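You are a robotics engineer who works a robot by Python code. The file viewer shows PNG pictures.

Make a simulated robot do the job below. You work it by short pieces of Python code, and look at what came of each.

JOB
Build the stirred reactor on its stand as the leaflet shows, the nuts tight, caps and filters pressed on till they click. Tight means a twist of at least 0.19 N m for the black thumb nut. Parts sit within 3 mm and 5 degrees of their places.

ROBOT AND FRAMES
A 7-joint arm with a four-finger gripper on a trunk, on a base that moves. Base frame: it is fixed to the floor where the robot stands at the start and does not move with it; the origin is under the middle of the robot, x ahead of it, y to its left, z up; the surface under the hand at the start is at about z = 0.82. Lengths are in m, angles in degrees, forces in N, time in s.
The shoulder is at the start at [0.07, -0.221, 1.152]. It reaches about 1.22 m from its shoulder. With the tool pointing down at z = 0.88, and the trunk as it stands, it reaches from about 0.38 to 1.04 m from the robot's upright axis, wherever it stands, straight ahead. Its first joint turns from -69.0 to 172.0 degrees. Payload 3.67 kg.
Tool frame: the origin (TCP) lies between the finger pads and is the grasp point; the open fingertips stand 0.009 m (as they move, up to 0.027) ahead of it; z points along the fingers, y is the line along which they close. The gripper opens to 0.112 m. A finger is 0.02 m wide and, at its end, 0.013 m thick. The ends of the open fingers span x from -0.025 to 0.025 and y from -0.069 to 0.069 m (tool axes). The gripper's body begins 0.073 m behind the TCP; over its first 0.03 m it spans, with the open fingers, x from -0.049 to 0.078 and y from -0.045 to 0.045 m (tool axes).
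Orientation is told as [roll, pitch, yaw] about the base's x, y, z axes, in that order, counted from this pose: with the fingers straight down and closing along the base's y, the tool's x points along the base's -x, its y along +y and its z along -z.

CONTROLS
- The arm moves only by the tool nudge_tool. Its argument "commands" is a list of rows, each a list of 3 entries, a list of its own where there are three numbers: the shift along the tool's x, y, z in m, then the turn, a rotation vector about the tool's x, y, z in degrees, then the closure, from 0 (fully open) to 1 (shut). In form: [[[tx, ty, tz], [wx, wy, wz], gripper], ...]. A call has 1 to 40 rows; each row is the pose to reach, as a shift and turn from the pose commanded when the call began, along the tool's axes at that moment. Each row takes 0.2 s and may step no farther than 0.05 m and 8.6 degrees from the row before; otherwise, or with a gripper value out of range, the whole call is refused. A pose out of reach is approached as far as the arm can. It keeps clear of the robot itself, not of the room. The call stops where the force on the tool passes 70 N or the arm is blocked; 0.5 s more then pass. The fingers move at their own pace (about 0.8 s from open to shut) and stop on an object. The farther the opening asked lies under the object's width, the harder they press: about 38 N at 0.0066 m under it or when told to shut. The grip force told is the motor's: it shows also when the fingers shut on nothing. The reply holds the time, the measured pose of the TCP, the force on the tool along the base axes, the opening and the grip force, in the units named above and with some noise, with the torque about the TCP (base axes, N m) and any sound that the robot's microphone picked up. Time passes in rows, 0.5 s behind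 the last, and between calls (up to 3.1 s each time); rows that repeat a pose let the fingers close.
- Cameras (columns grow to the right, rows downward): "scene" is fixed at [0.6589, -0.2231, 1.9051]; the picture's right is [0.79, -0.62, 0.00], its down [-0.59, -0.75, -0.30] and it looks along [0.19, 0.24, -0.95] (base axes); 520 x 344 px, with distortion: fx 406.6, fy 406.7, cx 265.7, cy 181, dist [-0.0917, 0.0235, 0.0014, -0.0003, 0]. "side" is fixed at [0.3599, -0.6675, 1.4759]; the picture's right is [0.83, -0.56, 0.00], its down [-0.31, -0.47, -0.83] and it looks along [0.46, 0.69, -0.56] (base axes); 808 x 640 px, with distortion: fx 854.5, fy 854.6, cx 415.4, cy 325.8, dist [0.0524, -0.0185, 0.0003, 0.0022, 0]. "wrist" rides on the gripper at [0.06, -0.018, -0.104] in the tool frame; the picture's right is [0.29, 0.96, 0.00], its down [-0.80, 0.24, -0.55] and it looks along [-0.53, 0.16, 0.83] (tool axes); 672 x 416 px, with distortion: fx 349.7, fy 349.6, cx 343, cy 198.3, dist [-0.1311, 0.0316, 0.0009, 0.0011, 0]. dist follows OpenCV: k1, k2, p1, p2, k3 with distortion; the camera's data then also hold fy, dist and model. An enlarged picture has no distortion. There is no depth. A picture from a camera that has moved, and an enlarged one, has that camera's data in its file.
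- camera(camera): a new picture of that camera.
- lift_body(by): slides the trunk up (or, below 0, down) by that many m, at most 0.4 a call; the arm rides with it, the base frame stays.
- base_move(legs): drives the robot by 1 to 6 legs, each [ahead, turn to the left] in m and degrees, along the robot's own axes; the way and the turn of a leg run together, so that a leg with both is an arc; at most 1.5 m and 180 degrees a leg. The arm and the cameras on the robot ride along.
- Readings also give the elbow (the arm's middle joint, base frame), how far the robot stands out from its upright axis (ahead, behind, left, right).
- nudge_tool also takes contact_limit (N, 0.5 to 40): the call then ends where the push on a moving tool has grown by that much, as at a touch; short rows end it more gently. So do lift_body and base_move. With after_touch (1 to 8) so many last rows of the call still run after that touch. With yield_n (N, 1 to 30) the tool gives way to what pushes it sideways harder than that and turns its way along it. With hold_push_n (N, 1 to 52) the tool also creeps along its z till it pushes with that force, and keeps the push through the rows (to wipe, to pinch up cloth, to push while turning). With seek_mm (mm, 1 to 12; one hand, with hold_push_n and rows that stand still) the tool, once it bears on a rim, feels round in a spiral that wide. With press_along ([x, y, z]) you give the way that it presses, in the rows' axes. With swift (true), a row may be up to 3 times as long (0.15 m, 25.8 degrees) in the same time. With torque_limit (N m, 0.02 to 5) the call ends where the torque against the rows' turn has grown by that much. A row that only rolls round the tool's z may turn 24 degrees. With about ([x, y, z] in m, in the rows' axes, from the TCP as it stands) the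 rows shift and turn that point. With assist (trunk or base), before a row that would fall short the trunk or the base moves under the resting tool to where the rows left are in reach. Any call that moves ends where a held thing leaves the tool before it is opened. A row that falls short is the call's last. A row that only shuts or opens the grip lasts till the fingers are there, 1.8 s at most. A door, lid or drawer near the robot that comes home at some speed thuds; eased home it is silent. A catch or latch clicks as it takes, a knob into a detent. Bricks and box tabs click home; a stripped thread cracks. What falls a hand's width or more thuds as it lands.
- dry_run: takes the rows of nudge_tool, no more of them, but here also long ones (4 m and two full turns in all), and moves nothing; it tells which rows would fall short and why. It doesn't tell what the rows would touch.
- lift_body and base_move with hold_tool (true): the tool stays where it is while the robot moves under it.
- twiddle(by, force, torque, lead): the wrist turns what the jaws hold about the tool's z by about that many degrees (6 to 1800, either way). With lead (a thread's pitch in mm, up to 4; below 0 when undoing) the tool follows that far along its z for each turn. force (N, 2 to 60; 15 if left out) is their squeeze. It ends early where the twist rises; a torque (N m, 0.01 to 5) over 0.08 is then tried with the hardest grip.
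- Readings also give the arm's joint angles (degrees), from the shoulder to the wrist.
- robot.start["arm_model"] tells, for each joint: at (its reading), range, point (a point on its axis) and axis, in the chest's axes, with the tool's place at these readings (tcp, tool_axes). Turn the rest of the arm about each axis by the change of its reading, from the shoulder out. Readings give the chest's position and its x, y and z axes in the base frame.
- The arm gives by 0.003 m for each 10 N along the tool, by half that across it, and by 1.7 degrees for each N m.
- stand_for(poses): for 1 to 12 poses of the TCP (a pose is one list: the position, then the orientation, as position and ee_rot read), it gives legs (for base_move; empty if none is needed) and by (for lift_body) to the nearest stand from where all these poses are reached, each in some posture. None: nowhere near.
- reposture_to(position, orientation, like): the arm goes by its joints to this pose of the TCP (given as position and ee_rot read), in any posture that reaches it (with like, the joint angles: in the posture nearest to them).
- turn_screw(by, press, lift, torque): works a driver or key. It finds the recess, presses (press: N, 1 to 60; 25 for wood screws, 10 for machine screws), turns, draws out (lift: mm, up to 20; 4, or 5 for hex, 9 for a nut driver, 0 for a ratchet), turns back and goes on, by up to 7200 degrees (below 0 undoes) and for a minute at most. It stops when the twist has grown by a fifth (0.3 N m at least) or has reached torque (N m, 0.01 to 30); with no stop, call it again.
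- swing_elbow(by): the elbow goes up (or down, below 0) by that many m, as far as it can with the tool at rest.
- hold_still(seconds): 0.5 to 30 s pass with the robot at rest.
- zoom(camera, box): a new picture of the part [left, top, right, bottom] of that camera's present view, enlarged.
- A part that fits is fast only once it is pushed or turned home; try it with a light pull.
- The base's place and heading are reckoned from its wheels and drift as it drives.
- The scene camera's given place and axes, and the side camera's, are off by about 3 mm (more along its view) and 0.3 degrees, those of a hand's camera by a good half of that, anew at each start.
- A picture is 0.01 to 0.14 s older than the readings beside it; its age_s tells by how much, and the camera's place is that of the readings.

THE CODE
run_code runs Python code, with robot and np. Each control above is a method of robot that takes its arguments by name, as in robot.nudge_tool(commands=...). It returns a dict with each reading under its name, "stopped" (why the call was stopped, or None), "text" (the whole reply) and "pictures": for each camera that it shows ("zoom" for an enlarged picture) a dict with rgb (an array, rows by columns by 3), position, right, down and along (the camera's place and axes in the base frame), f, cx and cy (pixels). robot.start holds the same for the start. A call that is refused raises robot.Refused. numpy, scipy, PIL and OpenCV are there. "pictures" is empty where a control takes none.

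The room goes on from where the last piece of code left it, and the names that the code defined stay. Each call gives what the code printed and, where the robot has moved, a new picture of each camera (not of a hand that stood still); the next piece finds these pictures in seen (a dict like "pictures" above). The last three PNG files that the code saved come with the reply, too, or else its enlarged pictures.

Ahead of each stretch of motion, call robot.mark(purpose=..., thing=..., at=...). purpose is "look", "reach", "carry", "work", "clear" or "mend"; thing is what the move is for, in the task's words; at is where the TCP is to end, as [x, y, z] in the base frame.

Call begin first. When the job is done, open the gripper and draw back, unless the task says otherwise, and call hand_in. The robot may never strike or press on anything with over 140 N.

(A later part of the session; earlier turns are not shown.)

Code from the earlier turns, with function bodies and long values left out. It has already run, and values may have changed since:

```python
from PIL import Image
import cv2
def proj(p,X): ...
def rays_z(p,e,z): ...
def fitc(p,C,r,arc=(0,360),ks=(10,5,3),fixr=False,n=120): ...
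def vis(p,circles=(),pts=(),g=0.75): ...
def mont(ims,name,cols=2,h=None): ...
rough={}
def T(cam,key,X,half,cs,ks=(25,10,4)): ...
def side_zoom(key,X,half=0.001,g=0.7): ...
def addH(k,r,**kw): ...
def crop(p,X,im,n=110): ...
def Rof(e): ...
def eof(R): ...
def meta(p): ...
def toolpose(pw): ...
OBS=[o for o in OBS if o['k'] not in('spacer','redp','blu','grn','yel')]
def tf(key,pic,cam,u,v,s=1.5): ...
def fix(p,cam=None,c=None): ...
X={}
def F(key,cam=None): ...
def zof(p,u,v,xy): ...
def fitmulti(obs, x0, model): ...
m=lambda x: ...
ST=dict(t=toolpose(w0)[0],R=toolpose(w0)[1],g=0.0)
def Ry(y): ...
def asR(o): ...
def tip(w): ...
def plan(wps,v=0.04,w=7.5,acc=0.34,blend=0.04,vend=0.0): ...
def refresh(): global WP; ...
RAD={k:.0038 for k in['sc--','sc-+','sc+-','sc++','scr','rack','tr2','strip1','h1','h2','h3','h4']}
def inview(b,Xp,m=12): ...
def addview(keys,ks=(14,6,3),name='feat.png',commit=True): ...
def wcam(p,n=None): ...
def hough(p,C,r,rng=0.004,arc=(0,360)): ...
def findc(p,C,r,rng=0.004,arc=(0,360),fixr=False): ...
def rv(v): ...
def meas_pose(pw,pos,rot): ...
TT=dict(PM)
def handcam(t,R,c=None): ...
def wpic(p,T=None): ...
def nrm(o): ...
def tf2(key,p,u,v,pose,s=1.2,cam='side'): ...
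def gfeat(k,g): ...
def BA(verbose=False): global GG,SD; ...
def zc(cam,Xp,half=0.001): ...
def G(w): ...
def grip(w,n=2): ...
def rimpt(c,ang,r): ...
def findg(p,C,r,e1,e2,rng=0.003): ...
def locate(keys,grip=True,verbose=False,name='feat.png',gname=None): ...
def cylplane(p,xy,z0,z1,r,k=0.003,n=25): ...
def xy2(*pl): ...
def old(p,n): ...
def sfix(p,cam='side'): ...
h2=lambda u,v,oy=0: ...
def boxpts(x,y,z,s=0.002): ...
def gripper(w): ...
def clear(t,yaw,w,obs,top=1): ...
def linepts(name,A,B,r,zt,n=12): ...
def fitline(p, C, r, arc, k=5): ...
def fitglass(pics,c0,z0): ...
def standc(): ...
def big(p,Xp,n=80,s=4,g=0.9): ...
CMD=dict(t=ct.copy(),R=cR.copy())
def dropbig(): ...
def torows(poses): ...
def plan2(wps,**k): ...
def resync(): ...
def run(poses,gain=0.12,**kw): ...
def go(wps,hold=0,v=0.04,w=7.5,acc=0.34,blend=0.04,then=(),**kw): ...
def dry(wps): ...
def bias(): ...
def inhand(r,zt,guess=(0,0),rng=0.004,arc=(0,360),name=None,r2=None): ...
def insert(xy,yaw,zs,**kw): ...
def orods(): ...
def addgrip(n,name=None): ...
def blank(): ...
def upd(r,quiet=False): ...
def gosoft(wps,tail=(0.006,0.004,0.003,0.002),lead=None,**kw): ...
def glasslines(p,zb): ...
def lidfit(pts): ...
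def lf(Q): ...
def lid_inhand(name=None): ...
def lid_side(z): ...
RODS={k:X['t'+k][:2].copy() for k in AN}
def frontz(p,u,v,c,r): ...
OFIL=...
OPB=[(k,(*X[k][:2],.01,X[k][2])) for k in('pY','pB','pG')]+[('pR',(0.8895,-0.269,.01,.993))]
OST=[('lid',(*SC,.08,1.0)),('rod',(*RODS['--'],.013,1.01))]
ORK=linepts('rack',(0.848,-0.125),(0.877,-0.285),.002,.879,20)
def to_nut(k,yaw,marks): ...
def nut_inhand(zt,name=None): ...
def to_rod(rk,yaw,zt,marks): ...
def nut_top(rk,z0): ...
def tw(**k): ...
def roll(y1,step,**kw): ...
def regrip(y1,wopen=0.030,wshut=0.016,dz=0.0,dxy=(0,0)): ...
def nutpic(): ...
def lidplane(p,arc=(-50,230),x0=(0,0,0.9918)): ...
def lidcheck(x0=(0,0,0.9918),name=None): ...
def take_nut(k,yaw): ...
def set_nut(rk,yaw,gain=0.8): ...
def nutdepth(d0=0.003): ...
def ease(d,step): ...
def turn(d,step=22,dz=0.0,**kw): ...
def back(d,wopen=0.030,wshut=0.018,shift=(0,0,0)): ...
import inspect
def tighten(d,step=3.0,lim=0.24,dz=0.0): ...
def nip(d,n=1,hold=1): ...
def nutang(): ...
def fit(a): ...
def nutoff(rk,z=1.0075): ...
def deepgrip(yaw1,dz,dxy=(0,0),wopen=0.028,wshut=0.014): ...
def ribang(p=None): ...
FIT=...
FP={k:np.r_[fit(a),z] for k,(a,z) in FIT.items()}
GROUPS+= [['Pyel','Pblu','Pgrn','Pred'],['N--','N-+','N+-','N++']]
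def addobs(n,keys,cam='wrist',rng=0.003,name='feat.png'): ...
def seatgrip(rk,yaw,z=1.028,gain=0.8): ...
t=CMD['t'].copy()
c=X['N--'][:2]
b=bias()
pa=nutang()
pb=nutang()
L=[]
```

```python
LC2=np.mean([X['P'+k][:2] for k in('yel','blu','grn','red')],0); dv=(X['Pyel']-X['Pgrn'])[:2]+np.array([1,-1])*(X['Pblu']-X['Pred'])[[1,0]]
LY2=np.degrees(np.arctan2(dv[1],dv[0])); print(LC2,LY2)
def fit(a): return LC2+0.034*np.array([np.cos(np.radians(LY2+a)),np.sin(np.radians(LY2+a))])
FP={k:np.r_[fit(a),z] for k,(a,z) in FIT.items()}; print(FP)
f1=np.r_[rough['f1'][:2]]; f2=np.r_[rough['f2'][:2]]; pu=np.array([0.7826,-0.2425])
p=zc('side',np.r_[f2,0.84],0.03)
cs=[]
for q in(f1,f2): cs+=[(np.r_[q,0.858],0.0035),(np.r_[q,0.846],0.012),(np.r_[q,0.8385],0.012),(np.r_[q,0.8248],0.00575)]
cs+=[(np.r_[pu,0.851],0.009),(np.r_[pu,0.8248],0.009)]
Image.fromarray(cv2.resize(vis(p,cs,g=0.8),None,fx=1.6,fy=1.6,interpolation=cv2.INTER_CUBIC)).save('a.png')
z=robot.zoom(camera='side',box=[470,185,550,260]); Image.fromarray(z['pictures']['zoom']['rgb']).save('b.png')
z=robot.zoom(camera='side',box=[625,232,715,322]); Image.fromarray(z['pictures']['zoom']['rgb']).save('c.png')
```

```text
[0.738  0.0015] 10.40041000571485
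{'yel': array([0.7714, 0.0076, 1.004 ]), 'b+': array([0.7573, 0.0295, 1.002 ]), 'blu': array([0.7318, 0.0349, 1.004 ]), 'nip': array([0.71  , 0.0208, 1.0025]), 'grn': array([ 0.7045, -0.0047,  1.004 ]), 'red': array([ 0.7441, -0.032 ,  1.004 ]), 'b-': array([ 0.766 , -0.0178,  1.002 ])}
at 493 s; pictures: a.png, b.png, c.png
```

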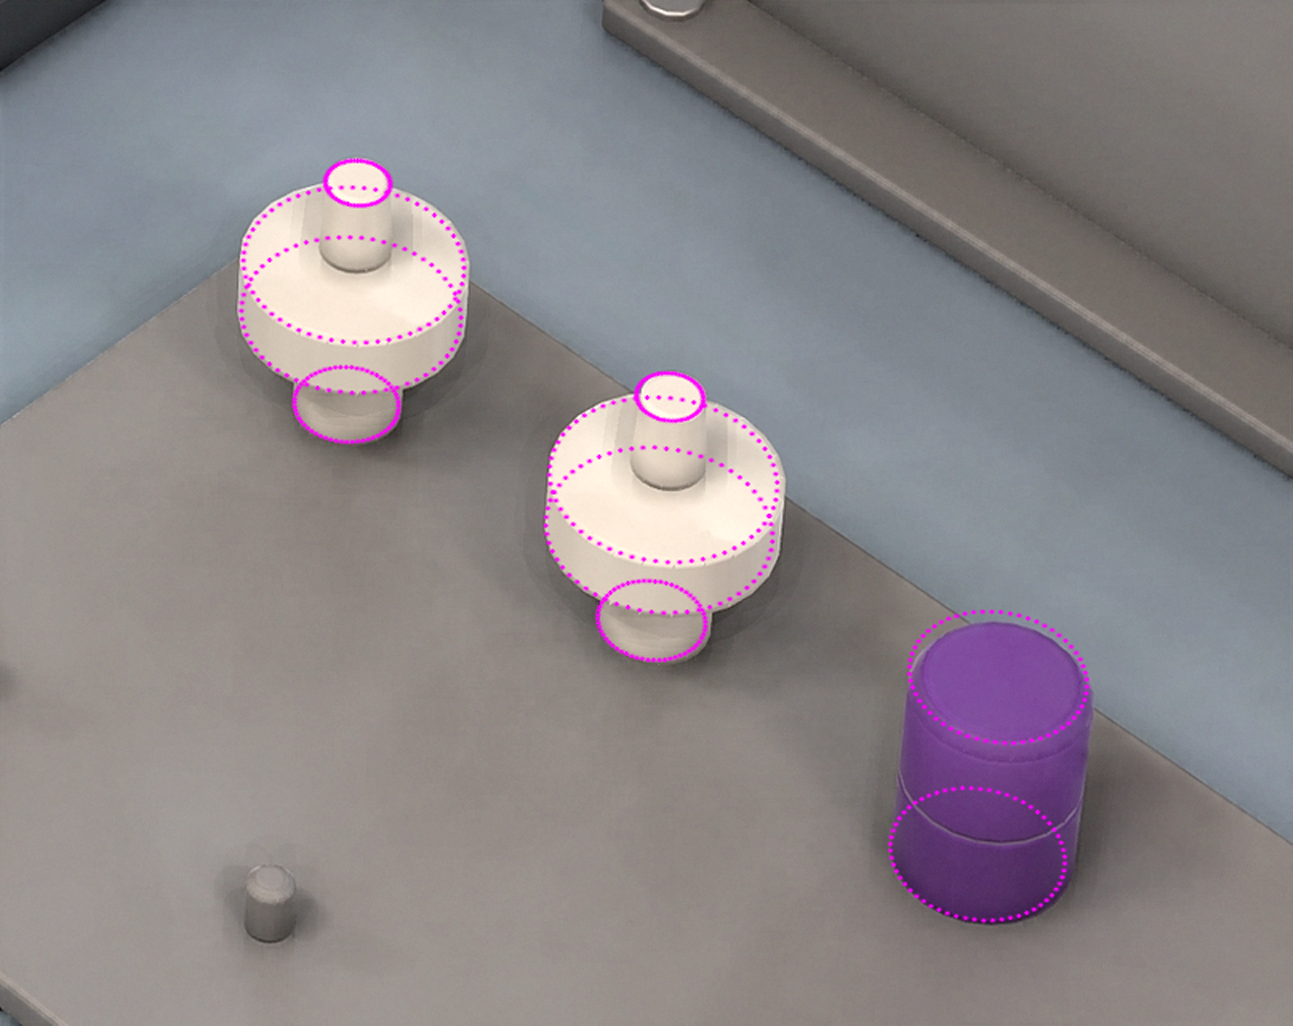

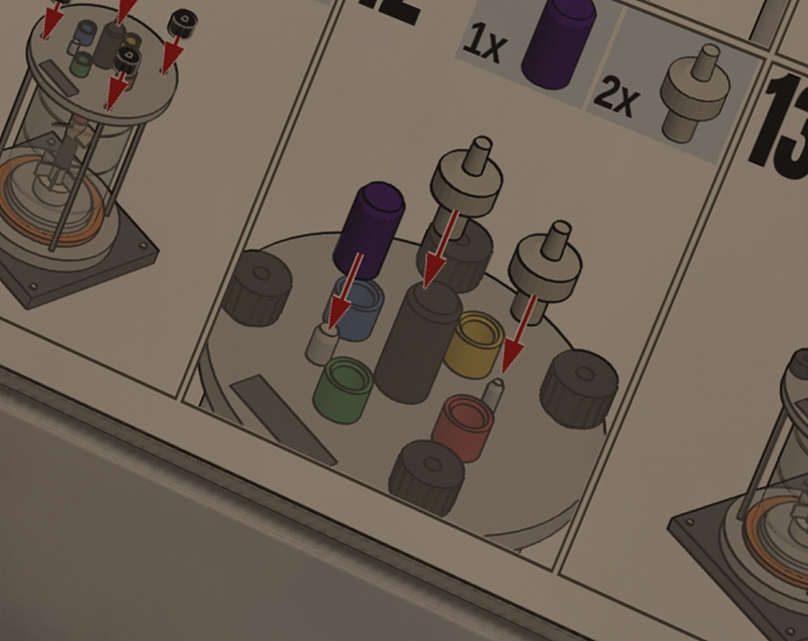

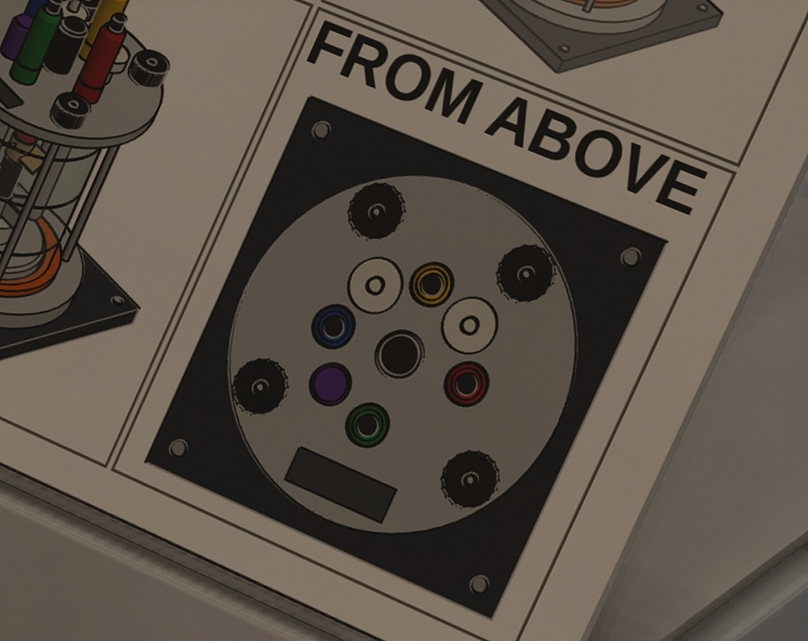

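```python
OLID=[('yel',(*fit(0),0.010,1.004)),('blu',(*fit(90),0.010,1.004)),('grn',(*fit(180),0.010,1.004)),('red',(*fit(-90),0.010,1.004)),('knob',(*LC2,0.011,1.0258))]+[('N'+k,(*X['N'+k][:2],0.0128,1.0078)) for k in RODS]
def tcp_for(xy,yaw,hx): return np.array(xy[:2])-(asR(float(yaw))@[hx,0,0])[:2]
HX=0.0175
for nm,q,yy in(('f1',f1,-20),('f2',f2,20),('f2',f2,30),('f2',f2,40)):
    t2=tcp_for(q,yy,HX)
    print(nm,yy,[min(clear(np.r_[t2,z],yy,0.018,ob)[0] for z in(0.874,0.89,0.92,0.95,0.98,1.0,1.02)) for ob in(OPB,ORK,OST[:1],[o for o in OFIL if not o[0].startswith(nm)])])
for nm,yy in(('b-',-20),('b+',30),('b+',40)):
    print(nm,yy,clear(np.r_[tcp_for(FP[nm],yy,HX),1.0405],yy,0.007,OLID,3),clear(np.r_[tcp_for(FP[nm],yy,HX),1.0405],yy,0.014,OLID,2))
for yy in(40,50,55.4,60): print('cap',yy,clear(np.r_[FP['nip'][:2],1.0365],yy,0.016,OLID,2),clear(np.r_[FP['nip'][:2],1.0365],yy,0.020,OLID,2))
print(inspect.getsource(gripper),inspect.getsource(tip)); print(G(0.007),G(0.002),G(0.0))
blank()
```

```text
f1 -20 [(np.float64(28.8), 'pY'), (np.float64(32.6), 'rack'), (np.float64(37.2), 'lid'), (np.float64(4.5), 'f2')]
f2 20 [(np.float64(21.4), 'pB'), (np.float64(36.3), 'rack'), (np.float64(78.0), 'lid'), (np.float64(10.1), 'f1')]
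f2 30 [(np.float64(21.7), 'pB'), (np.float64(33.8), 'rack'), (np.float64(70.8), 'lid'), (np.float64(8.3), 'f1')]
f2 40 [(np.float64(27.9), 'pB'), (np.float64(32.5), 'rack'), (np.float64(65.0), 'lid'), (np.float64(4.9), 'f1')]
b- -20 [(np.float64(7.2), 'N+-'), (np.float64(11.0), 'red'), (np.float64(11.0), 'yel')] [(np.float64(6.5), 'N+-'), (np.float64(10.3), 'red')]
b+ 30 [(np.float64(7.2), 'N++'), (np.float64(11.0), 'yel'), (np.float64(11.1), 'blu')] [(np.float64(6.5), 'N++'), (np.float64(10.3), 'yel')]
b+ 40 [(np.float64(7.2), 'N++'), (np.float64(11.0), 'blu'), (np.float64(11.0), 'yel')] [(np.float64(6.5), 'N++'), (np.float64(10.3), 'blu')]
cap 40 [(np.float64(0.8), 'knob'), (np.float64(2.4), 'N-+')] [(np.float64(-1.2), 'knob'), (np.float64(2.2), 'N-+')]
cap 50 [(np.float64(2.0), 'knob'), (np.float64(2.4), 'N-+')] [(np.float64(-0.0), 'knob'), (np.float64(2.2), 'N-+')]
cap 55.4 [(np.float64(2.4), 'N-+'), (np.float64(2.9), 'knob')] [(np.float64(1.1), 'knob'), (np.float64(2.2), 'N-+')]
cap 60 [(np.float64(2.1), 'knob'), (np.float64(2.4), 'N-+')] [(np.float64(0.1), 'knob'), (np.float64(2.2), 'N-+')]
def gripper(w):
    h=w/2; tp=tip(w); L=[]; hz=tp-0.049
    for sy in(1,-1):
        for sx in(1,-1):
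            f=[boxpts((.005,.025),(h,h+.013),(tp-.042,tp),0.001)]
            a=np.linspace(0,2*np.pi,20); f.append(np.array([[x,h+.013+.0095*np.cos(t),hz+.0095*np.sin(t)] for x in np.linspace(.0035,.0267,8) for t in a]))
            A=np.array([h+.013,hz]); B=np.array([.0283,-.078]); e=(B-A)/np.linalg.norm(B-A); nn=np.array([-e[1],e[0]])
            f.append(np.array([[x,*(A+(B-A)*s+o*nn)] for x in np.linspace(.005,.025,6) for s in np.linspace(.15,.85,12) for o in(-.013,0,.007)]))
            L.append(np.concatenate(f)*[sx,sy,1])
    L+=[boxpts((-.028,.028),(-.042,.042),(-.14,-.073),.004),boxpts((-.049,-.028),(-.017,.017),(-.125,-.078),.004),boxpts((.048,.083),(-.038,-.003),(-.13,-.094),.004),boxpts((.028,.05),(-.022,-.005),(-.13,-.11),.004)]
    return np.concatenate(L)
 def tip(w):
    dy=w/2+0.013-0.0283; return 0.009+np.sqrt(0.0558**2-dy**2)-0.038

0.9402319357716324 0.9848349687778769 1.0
at 493 s; pictures: none.png
```

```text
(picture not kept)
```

```python
robot.mark(purpose='clear',thing='black thumb nut',at=[*X['N--'][:2],1.06])
grip(0.029,1); resync(); CMD['R']=ST['R'].copy()
YF=-10.; t2=tcp_for(f1,YF,HX); t=CMD['t'].copy()
robot.mark(purpose='reach',thing='white filter',at=[*t2,0.874])
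gosoft([([t[0],t[1],1.062],-58,None),([*t2,1.055],YF-10,G(0.018)),([*t2,0.96],YF,None),([*t2,0.892],YF,None)],acc=0.25,blend=0.035)
n=locate(['scr','sc--'],name='b.png'); print('bias',bias()*1000)
Cf=np.r_[f1,0.858]; p=zc('wrist',np.r_[f1,0.85],0.016)
Image.fromarray(vis(p,[(Cf,0.0035),(np.r_[f1,0.8465],0.0123)],g=0.9)).save('a.png')
```

```text
t 494.1 tcp [ 0.7084 -0.0581  1.0272] rot [  0.29   0.34 -62.27] d [0.6 0.2 0.8] F [0.2, -0.5, -0.2] T [0.01, -0.02, -0.01] w 0.0284 gf 0.1 stop None
    ['mean force: [0.57, -0.06, 0.16]']
t 497.8 tcp [ 0.7865 -0.1574  0.8922] rot [ -0.22  -0.07 -10.03] d [ 1.3 -1.  -0.1] F [0.3, -0.1, 0.0] T [-0.02, -0.03, 0.01] w 0.0178 gf 0.0 stop None
    err [ 2.7 -0.3  0.2] [-0.23 -0.03 -0.03]

side screws 4 [2.4 2.7]
cost 148.4 n 359 wrist [ 1.7845 -0.3701  0.6899] [-0.2147 -0.0926 -0.0845] sd [0.08 0.35 0.54]
plate screw [ 0.8375 -0.122   0.8257] pose errs {44: [np.float64(0.0), np.float64(-0.0), np.float64(-0.2)], 45: [np.float64(-0.5), np.float64(0.2), np.float64(-0.1)], 46: [np.float64(0.9), np.float64(0.5), np.float64(-0.1)], 47: [np.float64(0.0), np.float64(0.0), np.float64(0.0)]}
big N+- wrist 46 [-3.  -0.7]
big ('s', 1, -1, 0) side 47 [-2.6 -2.6]
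big ('s', 1, -1, 1) side 47 [-2.  -2.4]
big ('s', -1, -1, 0) side 47 [-2.8 -2.8]
big ('s', -1, -1, 1) side 47 [-2.2 -2.8]
tool [ 0.7865 -0.1574  0.8922] [ -0.22  -0.07 -10.03]
bias [ 2.4105 -0.2764  0.2026]
at 498 s; pictures: scene, wrist, side, a.png
```

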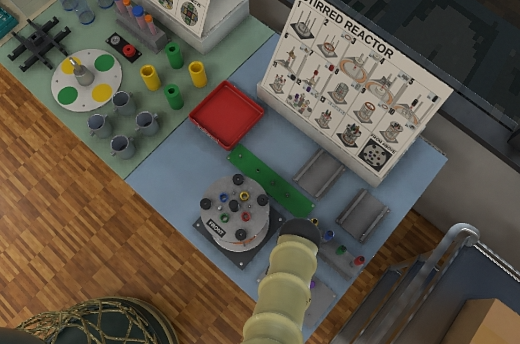

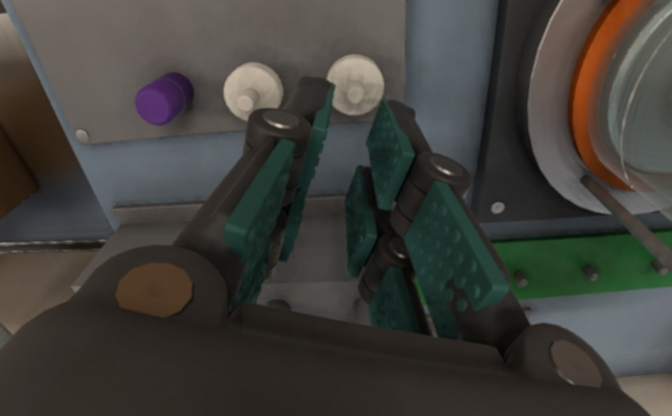

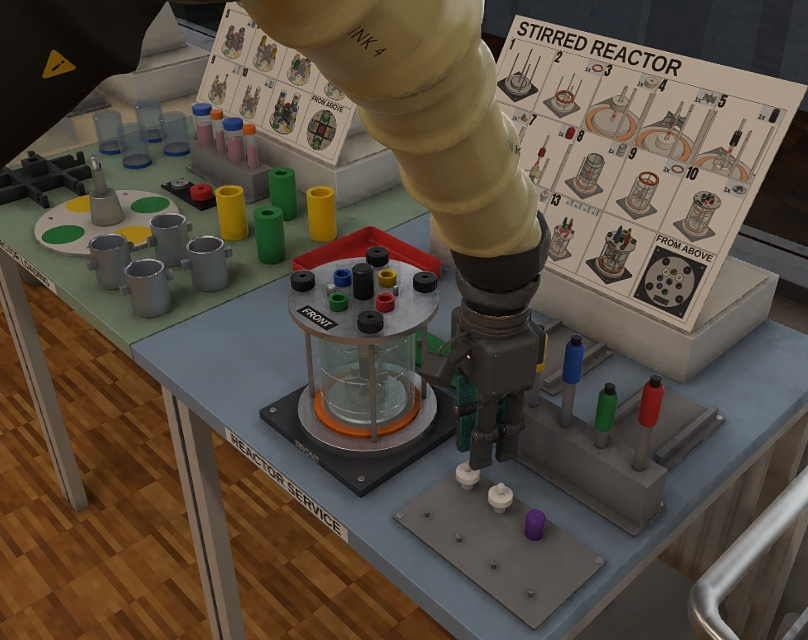

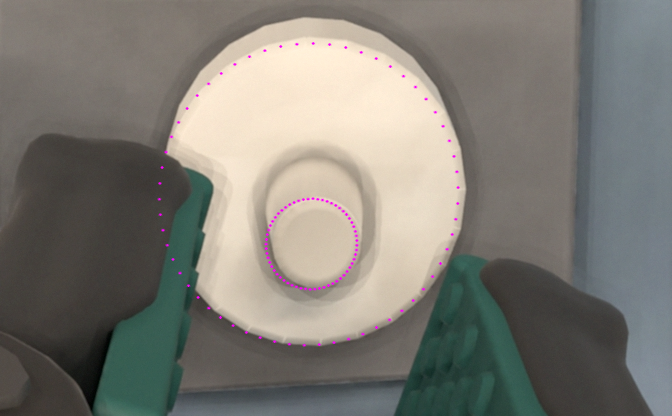

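```python
import collections
print(collections.Counter(o['k'] for o in OBS))
OBS[:]=[o for o in OBS if o['k']!='sc++']; X.pop('sc++',None)
src=inspect.getsource(BA).replace("        for Gp in GROUPS:","        r.append(((Xs-x0[n0:].reshape(-1,3))/0.01).ravel())\n        for Gp in GROUPS:").replace("max_nfev=30","max_nfev=60,ftol=1e-9,xtol=1e-12")
BAsrc=src; exec(src,globals())
rough['F1']=np.r_[f1,0.8465]; rough['F2']=np.r_[f2,0.8465]; rough['PU']=np.r_[0.7830,-0.2426,0.8505]; RAD.update(F1=0.0124,F2=0.0124,PU=0.0085)
L=[]
for cam,ks in(('wrist',('F1','F2','PU')),('side',('F1','F2','PU'))):
    for k in ks:
        p=zc(cam,rough[k],RAD[k]*1.3+0.003); C1,r1,e1=findc(p,rough[k],RAD[k],0.002); print(cam,k,np.round((C1-rough[k])*1000,2),round(r1*2000,2),round(e1,3))
        L.append(cv2.resize(crop(p,C1,vis(p,[(C1,r1)],[C1],g=0.9),190 if cam=='wrist' else 100),(400,400)))
mont(L,'a.png',cols=3)
BA(); ST['t'],ST['R']=TT[47]; print(ST['t'],bias()*1000)
```

```text
Counter({'prop': 13, 'n2': 12, 'rack': 12, 'strip1': 12, 'n4': 11, 'sc+-': 10, 'n1': 10, 't-+': 10, 'rush': 8, 't++': 8, 't+-': 7, 'h3': 6, 'n3': 6, 'strip0': 6, 'sc--': 5, 'scr': 5, 'white': 4, 'h2': 4, 'pY': 4, 'sc-+': 3, 'pB': 3, 'pG': 3, 'h1': 3, 'Pblu': 3, 'Pgrn': 3, 'Pred': 3, 'N--': 3, 'h4': 2, 'tr2': 2, 'N-+': 2, 'Pyel': 2, 'N++': 2, 'sc++': 1, 't--': 1, 'N+-': 1})
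wrist F1 [-0.27  0.33  0.  ] 24.97 0.028
wrist F2 [-0.2   0.04  0.  ] 25.05 0.032
wrist PU [-0.5   0.49  0.  ] 16.73 0.041
side F1 [-0.21 -0.43  0.  ] 25.17 0.091
side F2 [-0.08 -0.64  0.  ] 25.22 0.085
side PU [-0.39 -0.52  0.  ] 16.91 0.043
cost 120.6 n 358 wrist [ 1.7576 -0.3614  0.721 ] [-0.2151 -0.0909 -0.0816] sd [0.09 0.33 0.51]
plate screw [ 0.8375 -0.1219  0.8257] pose errs {44: [np.float64(-0.0), np.float64(-0.2), np.float64(-0.2)], 45: [np.float64(-0.5), np.float64(0.2), np.float64(-0.1)], 46: [np.float64(0.5), np.float64(0.3), np.float64(-0.1)], 47: [np.float64(0.1), np.float64(-0.4), np.float64(-0.3)]}
[ 0.7866 -0.1578  0.892 ] [ 2.5199 -0.6631 -0.0515]
at 498 s; pictures: a.png
```

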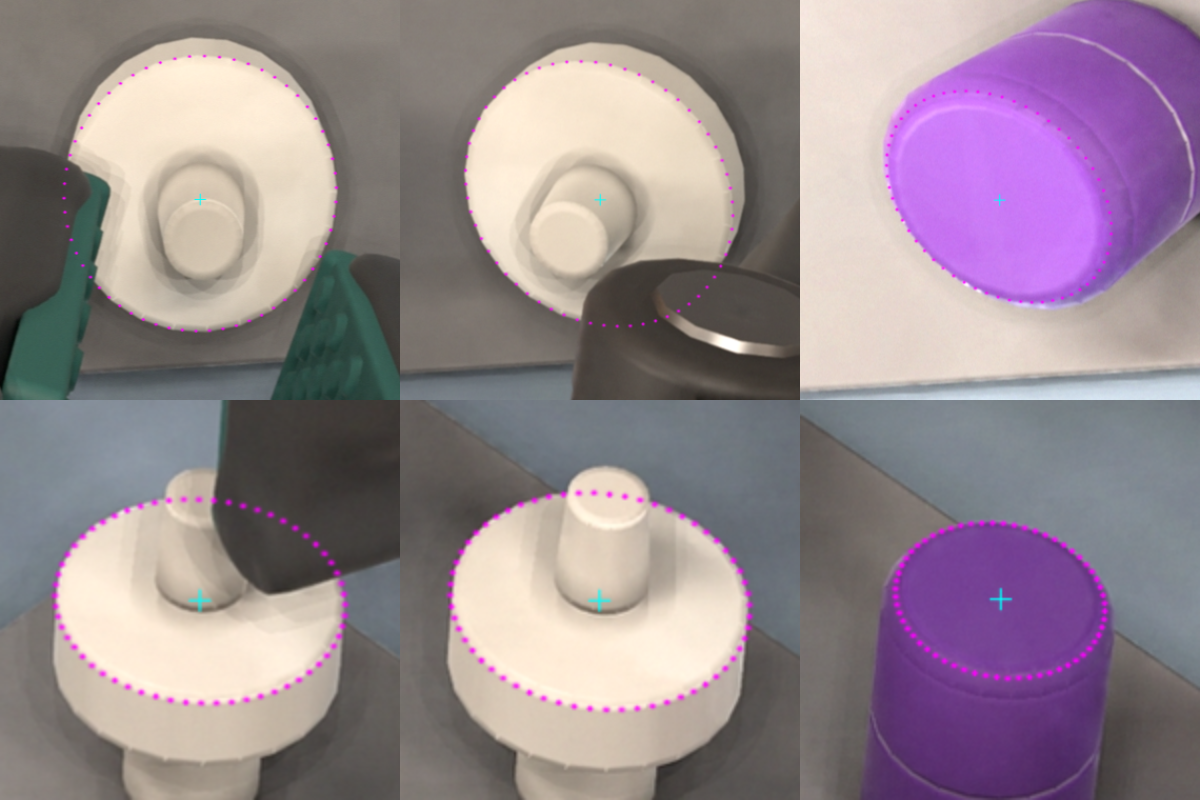

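```python
RAD.update(F1=0.0125,F2=0.0125,PU=0.0084); GROUPS.append(['F1','F2'])
def forceobs(n,k,cam,s=1.5):
    Xp=X.get(k,rough.get(k)); p=zc(cam,Xp,RAD[k]*1.3+0.003); C1,r1,e1=findc(p,Xp,RAD[k],0.002); print(k,cam,np.round((C1-Xp)*1000,2),round(r1*2000,2),round(e1,3))
    OBS.append(dict(k=k,cam=cam,p=p['raw'],u=proj(p,C1)[0],pose=n,s=s))
for k in('F1','F2','PU'): forceobs(47,k,'wrist'); forceobs(0,k,'side')
BA(); ST['t'],ST['R']=TT[47]; print({k:X[k] for k in('F1','F2','PU')},ST['t'],bias()*1000)
print('filter in tool',ST['R'].T@(X['F1']-ST['t'])*1000)
CMD['t']=CMD['t']+0.8*bias(); t2=tcp_for(X['F1'],YF,HX)
go([([*t2,0.8748],YF,None)],v=0.006,acc=0.6)
n=locate(['F1','F2'],name=None); print('filter in tool',ST['R'].T@(X['F1']-ST['t'])*1000,'bias',bias()*1000)
p=zc('wrist',X['F1'],0.016); q=zc('side',X['F1']+[0,0,0.005],0.012)
Image.fromarray(vis(p,[(X['F1'],0.0125)],g=0.9)).save('a.png'); Image.fromarray(vis(q,g=0.8)).save('b.png')
```

```text
F1 wrist [-0.21 -0.09  0.  ] 24.94 0.028
F1 side [-0.23 -0.43  0.  ] 25.12 0.088
F2 wrist [-0.17 -0.28  0.  ] 24.99 0.029
F2 side [-0.07 -0.61  0.  ] 25.2 0.055
PU wrist [-0.44  0.3   0.  ] 16.62 0.028
PU side [-0.39 -0.49  0.  ] 16.9 0.051
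cost 120.9 n 364 wrist [ 1.7544 -0.3517  0.7249] [-0.2141 -0.0902 -0.082 ] sd [0.09 0.33 0.51]
plate screw [ 0.8375 -0.1219  0.8258] pose errs {44: [np.float64(-0.0), np.float64(-0.2), np.float64(-0.2)], 45: [np.float64(-0.5), np.float64(0.2), np.float64(-0.1)], 46: [np.float64(0.5), np.float64(0.3), np.float64(-0.1)], 47: [np.float64(0.2), np.float64(-0.4), np.float64(-0.3)]}
{'F1': array([ 0.7665, -0.1541,  0.8461]), 'F2': array([ 0.7747, -0.1984,  0.8461]), 'PU': array([ 0.7829, -0.2427,  0.8498])} [ 0.7867 -0.1578  0.8919] [ 2.5949 -0.6524 -0.0805]
filter in tool [20.5579  0.2547 45.7924]
t 498.9 tcp [ 0.7831 -0.1571  0.874 ] rot [ -0.17  -0.13 -10.06] d [-0.8 -1.  -0.6] F [0.1, 0.2, -0.2] T [0.01, 0.01, -0.02] w 0.0178 gf 0.0 stop None
    err [-0.6  0.1 -0.8] [-0.19 -0.1  -0.06]
F1 [-2.75 -0.71  0.  ] 24.8 0.098 False | F2 [-1.02  0.12  0.  ] 25.1 0.038 True | 
side screws 4 [ 4.6 -5.3]
cost 122.9 n 369 wrist [ 1.7585 -0.3521  0.7198] [-0.2133 -0.0927 -0.0779] sd [0.09 0.33 0.51]
plate screw [ 0.8375 -0.122   0.8257] pose errs {45: [np.float64(-0.5), np.float64(0.2), np.float64(-0.1)], 46: [np.float64(0.5), np.float64(0.3), np.float64(-0.1)], 47: [np.float64(0.1), np.float64(-0.4), np.float64(-0.3)], 48: [np.float64(0.8), np.float64(0.0), np.float64(0.6)]}
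tool [ 0.7839 -0.1571  0.8746] [ -0.18  -0.11 -10.06]
filter in tool [17.7308 -0.0873 28.4544] bias [ 0.2286  0.0802 -0.0813]
at 499 s; pictures: scene, wrist, side, a.png, b.png
```

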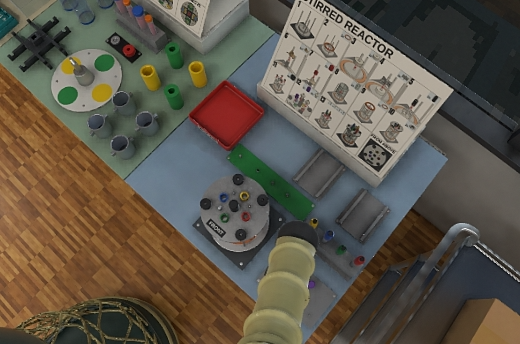

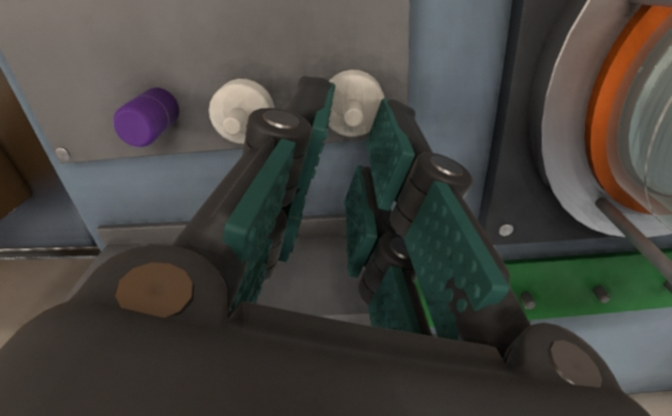

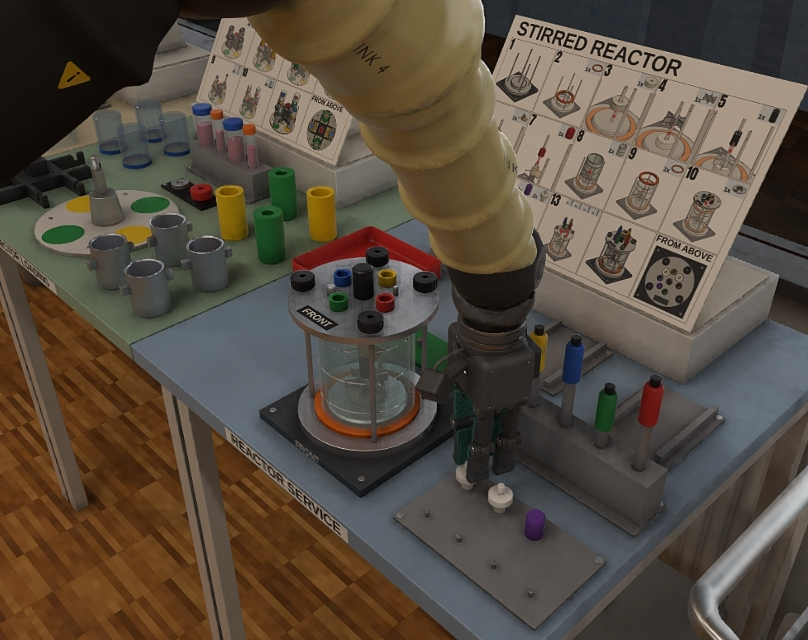

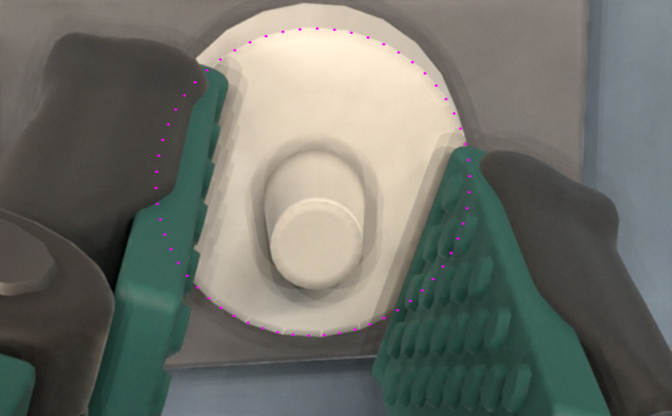

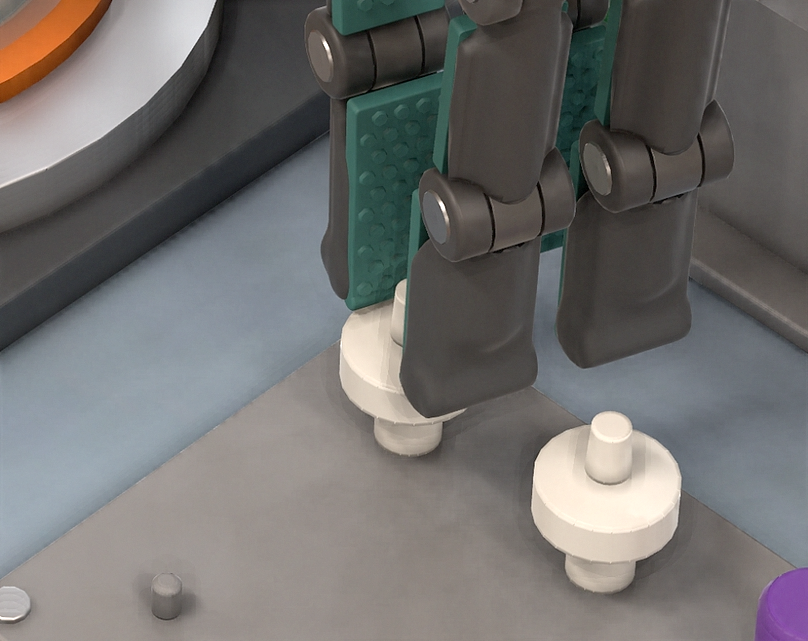

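```python
r=robot.nudge_tool(commands=[[[0,0,0],[0,0,0],G(0.0095)],[[0,0,0],[0,0,0],G(0.002)],[[0,0,0],[0,0,0],G(0.002)]]); ST['g']=G(0.002); upd(r)
n=locate(['F2'],name=None)
def filt_inhand(zt,guess=(HX,0),name=None):
    C0=ST['t']+ST['R']@np.r_[guess,zt]; p=zc('wrist',C0,0.016); a0=np.degrees(np.arctan2(ST['R'][1,0],ST['R'][0,0]))
    C,rr,e=fitc(p,C0,0.0125,arc=(a0-42,a0+42),ks=(8,5,3),fixr=True); h=ST['R'].T@(C-ST['t']); print('disc in hand',np.round(h*1000,2),round(e,3))
    im=vis(p,[(C,rr)],[C],g=0.9)
    if name: Image.fromarray(im).save(name)
    return h
print('by map',ST['R'].T@(X['F1']-ST['t'])*1000)
hF=filt_inhand(ST['t'][2]-0.8461,name='a.png')
q=zc('side',X['F1']+[0,0,0.005],0.012); Image.fromarray(vis(q,[(X['F1'],0.0125),(np.r_[X['F1'][:2],0.8248],0.006)],g=0.8)).save('b.png')
```

```text
t 500.1 tcp [ 0.783  -0.1569  0.8745] rot [ -0.17   0.03 -10.04] d [ 0.8 -1.  -1.6] F [0.0, 0.4, 4.0] T [0.0, 0.03, 0.01] w 0.0078 gf 37.5 stop None
    ['mean force: [-0.19, -0.04, 2.57]']
F2 [-0.19 -0.12  0.  ] 25.1 0.037 True | 
side screws 4 [-0.1 -1.2]
cost 123.2 n 374 wrist [ 1.7592 -0.3516  0.7209] [-0.2129 -0.093  -0.0776] sd [0.09 0.33 0.51]
plate screw [ 0.8375 -0.122   0.8257] pose errs {46: [np.float64(0.5), np.float64(0.3), np.float64(-0.1)], 47: [np.float64(0.1), np.float64(-0.4), np.float64(-0.3)], 48: [np.float64(0.8), np.float64(-0.0), np.float64(0.6)], 49: [np.float64(0.1), np.float64(0.1), np.float64(0.1)]}
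tool [ 0.7831 -0.1567  0.8746] [ -0.17   0.03 -10.04]
by map [16.8426 -0.3114 28.4714]
disc in hand [16.91 -0.05 28.49] 0.022
at 500 s; pictures: scene, wrist, side, a.png, b.png
```

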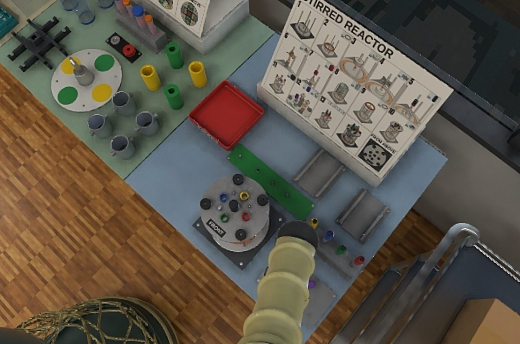

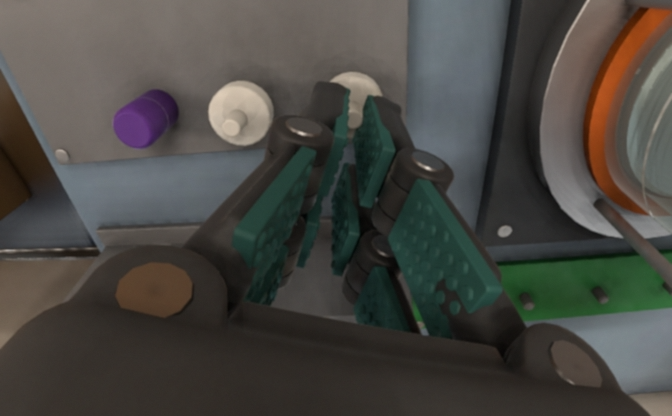

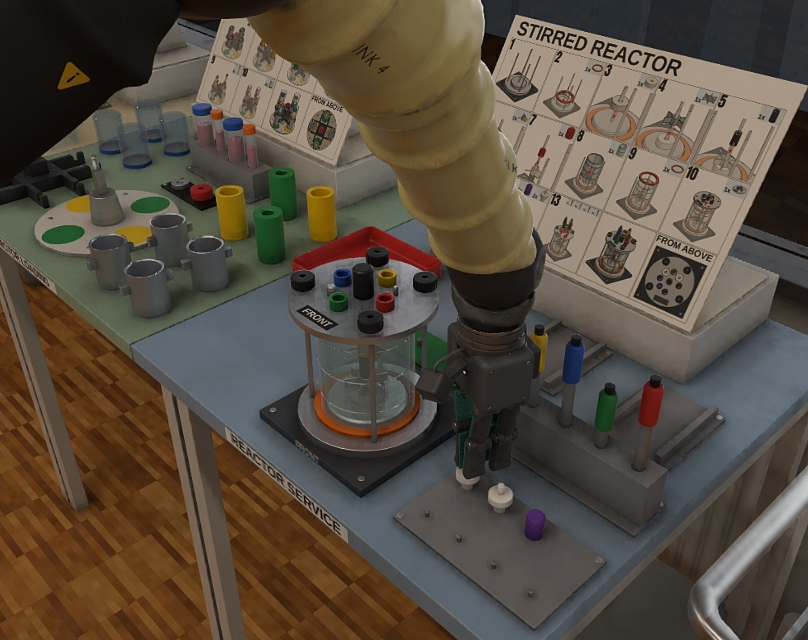

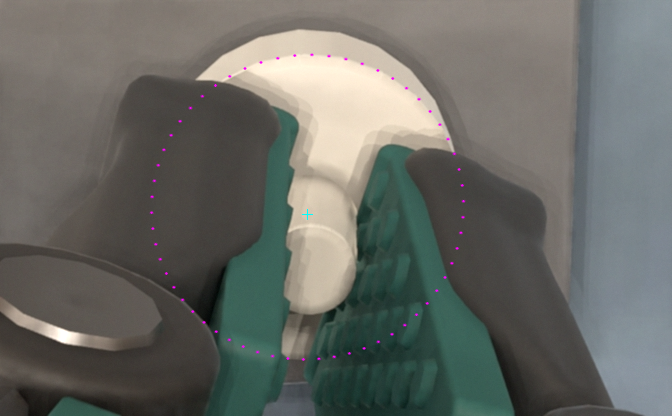

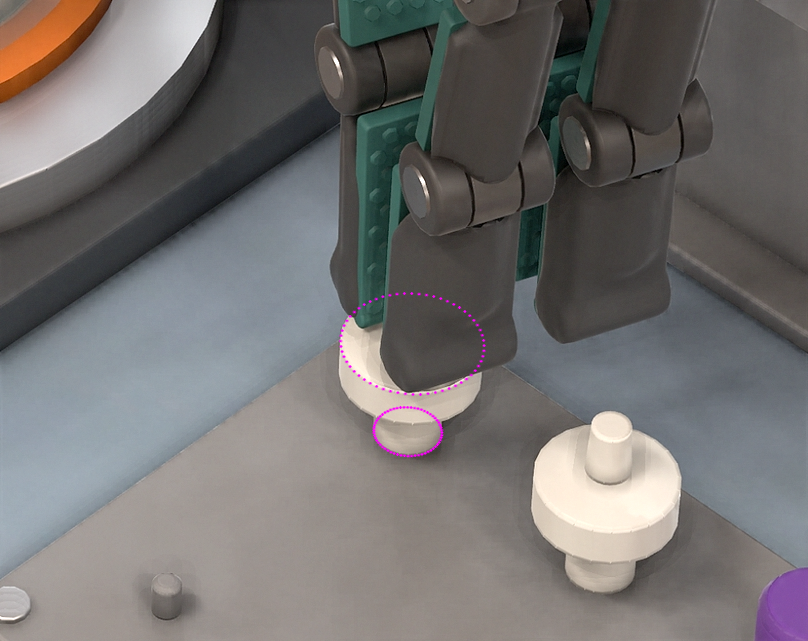

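```python
hB=np.array([hF[0],0.0,0.0498]); YB=-20.; t=CMD['t'].copy(); t2=tcp_for(FP['b-'],YB,hB[0])
robot.mark(purpose='carry',thing='white filter',at=[*t2,1.042])
gosoft([([t[0],t[1],0.93],YF,None),([t[0],t[1],1.085],YF-3,None),([*t2,1.085],YB,None),([*t2,1.0575],YB,None)],acc=0.22,blend=0.03)
n=locate(['Pgrn','Pred','Pblu','N--','N-+'],name='c.png'); print('bias',bias()*1000)
h=filt_inhand(hF[2],guess=hF[:2],name='a.png')
B=ST['t']+ST['R']@hB; print('off',(B-FP['b-'])*1000)
q=zc('side',FP['b-']+[0,0,0.012],0.012); Image.fromarray(cv2.resize(vis(q,[(ST['t']+ST['R']@hF,0.0125),(ST['t']+ST['R']@(hF+[0,0,0.0075]),0.0125),(B,0.006),(FP['b-']+[0,0,0.0005],0.0016)],g=0.8),None,fx=1.5,fy=1.5,interpolation=cv2.INTER_CUBIC)).save('b.png')
```

```text
t 503.8 tcp [ 0.7814 -0.0249  1.0573] rot [  0.05   0.02 -19.89] d [-1.  -0.2 -0.5] F [-0.4, -0.1, -0.3] T [0.01, 0.01, 0.02] w 0.0078 gf 37.9 stop None
    err [-0.4 -1.3 -0.2] [0.06 0.   0.11]
Pred [-0.06  0.35  0.  ] 19.4 0.015 True | 
side screws 2 [ 0.5 -2.7]
cost 124.3 n 377 wrist [ 1.7606 -0.3502  0.7233] [-0.2126 -0.0935 -0.0778] sd [0.09 0.33 0.51]
plate screw [ 0.8375 -0.122   0.8257] pose errs {47: [np.float64(0.1), np.float64(-0.4), np.float64(-0.3)], 48: [np.float64(0.7), np.float64(-0.0), np.float64(0.6)], 49: [np.float64(0.1), np.float64(0.1), np.float64(0.1)], 50: [np.float64(0.0), np.float64(-0.1), np.float64(0.4)]}
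tool [ 0.7814 -0.025   1.0577] [  0.04   0.02 -19.89]
bias [-0.3457 -1.2145  0.2459]
disc in hand [16.91 -0.06 28.49] 0.018
off [-0.4156 -1.359   5.9325]
at 504 s; pictures: scene, wrist, side, c.png, a.png, b.png
```

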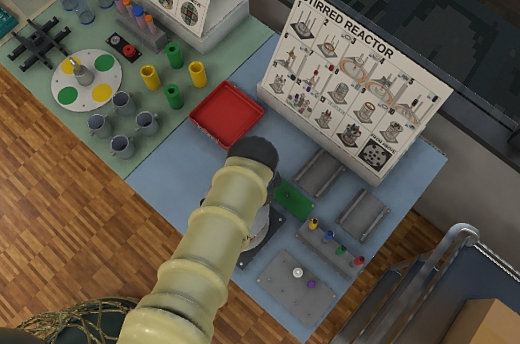

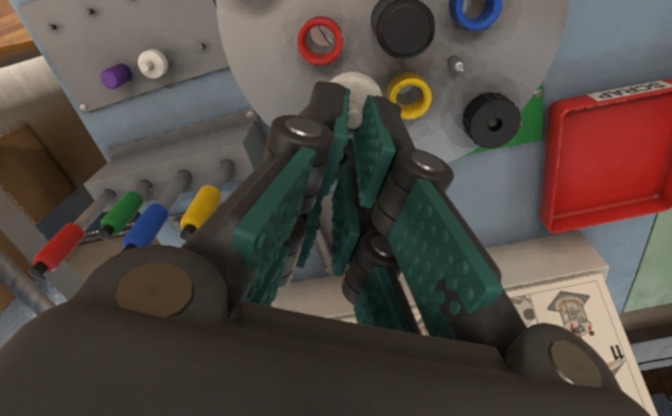

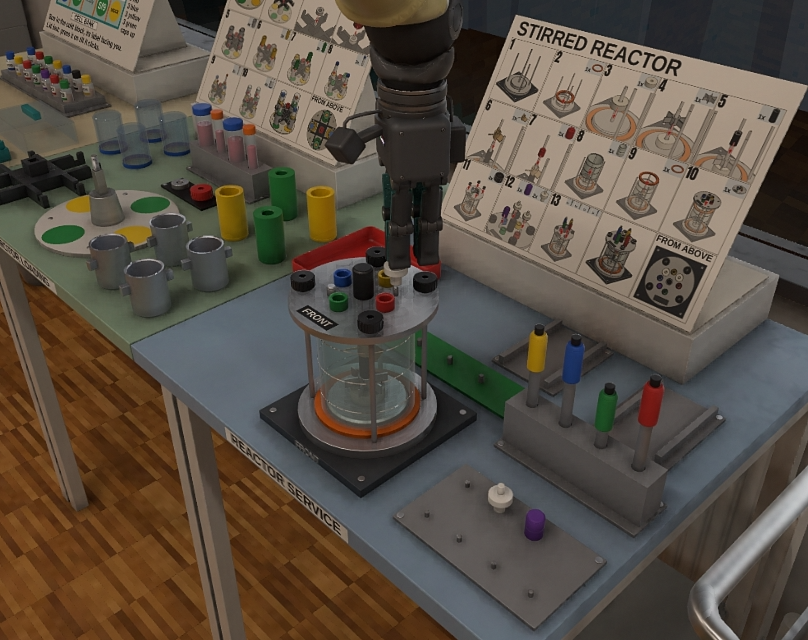

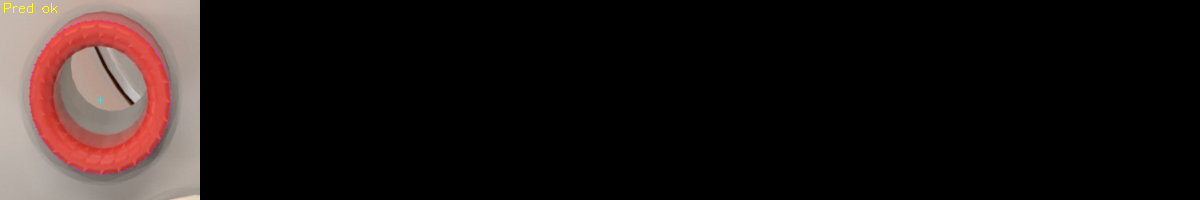

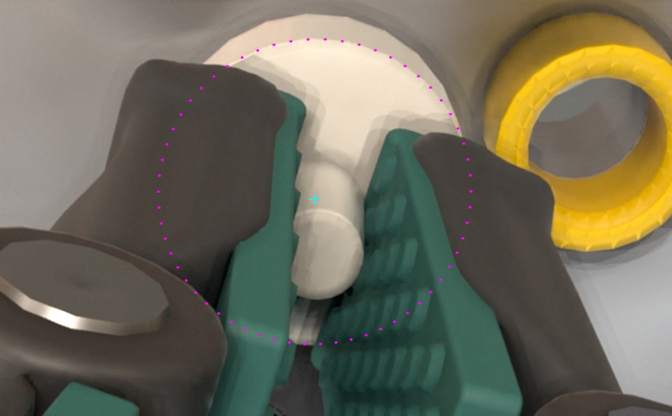

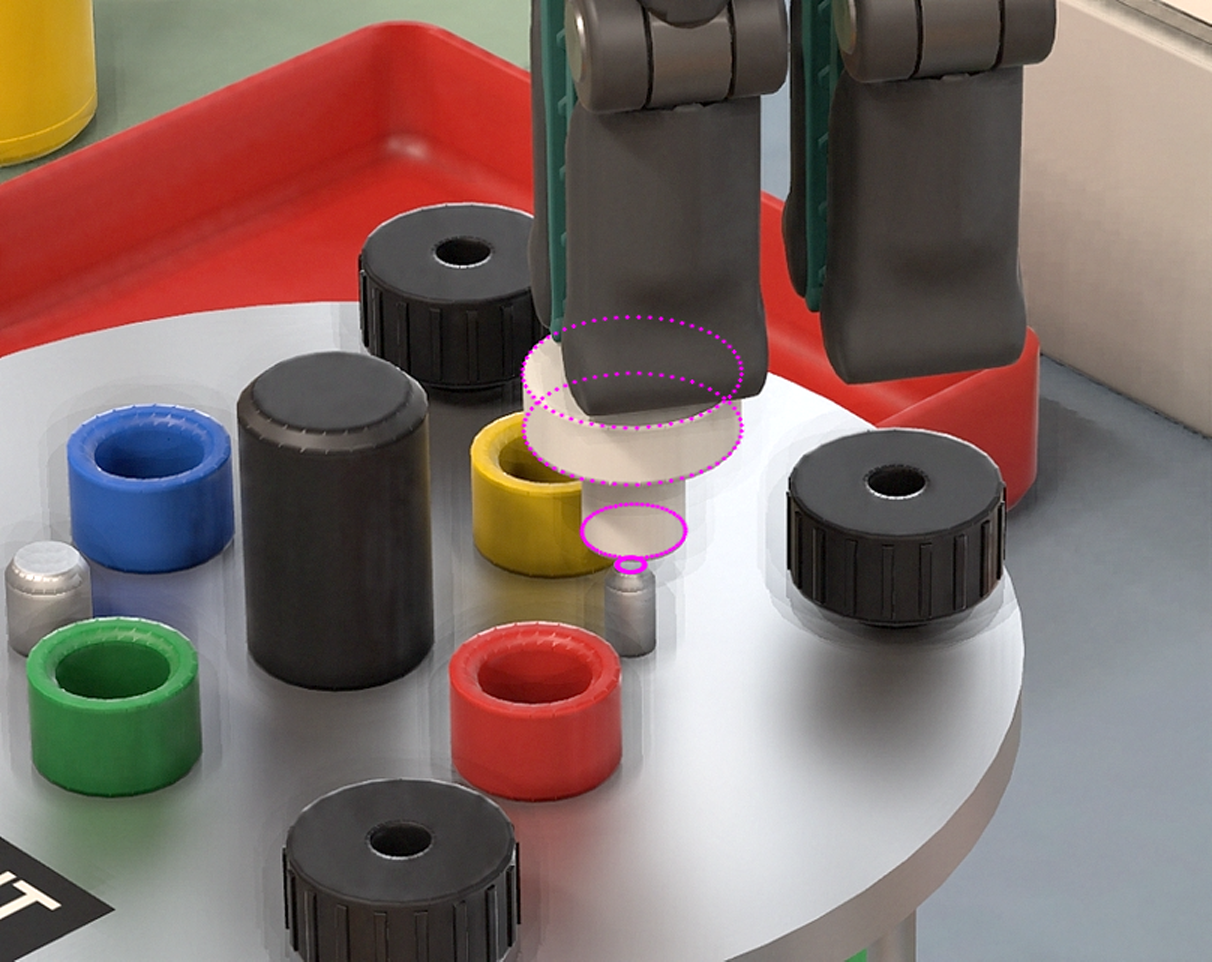

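```python
CMD['t']=CMD['t']+0.65*bias()
r=insert(t2,YB,[1.0555,1.0535,1.052,1.0505,1.049,1.0475,1.046,1.0445,1.043,1.042,1.041],contact_limit=5)
n=locate(['Pred','Pyel','N++'],name=None); B=ST['t']+ST['R']@hB; print('bottom',B,'off',(B-FP['b-'])*1000)
h=filt_inhand(hF[2],guess=hF[:2])
def filtpic(k,name='b.png'):
    q=zc('side',FP[k]+[0,0,0.008],0.012); Image.fromarray(cv2.resize(vis(q,[(ST['t']+ST['R']@(hF+[0,0,0.0075]),0.0125),(np.r_[FP[k][:2],0.992],0.006)],g=0.8),None,fx=1.5,fy=1.5,interpolation=cv2.INTER_CUBIC)).save(name)
filtpic('b-')
```

```text
t 506.3 tcp [ 0.7807 -0.0225  1.0421] rot [ -0.02   0.12 -19.79] d [-2.4 -0.6 -0.3] F [0.0, -0.6, 2.9] T [-0.02, 0.06, 0.03] w 0.0078 gf 37.7 stop None
    ['heard: snap']
    err [-1.1  1.1  1.1] [0.02 0.12 0.21]
Pred [-0.97  0.51  0.  ] 19.4 0.014 True | Pyel [-1.39  0.84  0.  ] 19.2 0.063 True | N++ [-1.7   0.22  0.  ] 6.6 0.02 True | 
side screws 3 [ 2.  -4.8]
cost 135.5 n 383 wrist [ 1.7532 -0.3483  0.7526] [-0.2122 -0.0924 -0.0803] sd [0.09 0.33 0.51]
plate screw [ 0.8375 -0.122   0.8257] pose errs {48: [np.float64(0.7), np.float64(-0.0), np.float64(0.6)], 49: [np.float64(0.1), np.float64(0.1), np.float64(0.1)], 50: [np.float64(0.0), np.float64(-0.1), np.float64(0.4)], 51: [np.float64(0.6), np.float64(-0.3), np.float64(0.7)]}
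tool [ 0.7813 -0.0228  1.0428] [ -0.03   0.01 -19.85]
bottom [ 0.7654 -0.0171  0.993 ] off [-0.59    0.7354 -8.9801]
disc in hand [16.86 -0.11 28.49] 0.02
at 506 s; pictures: scene, wrist, side, b.png
```

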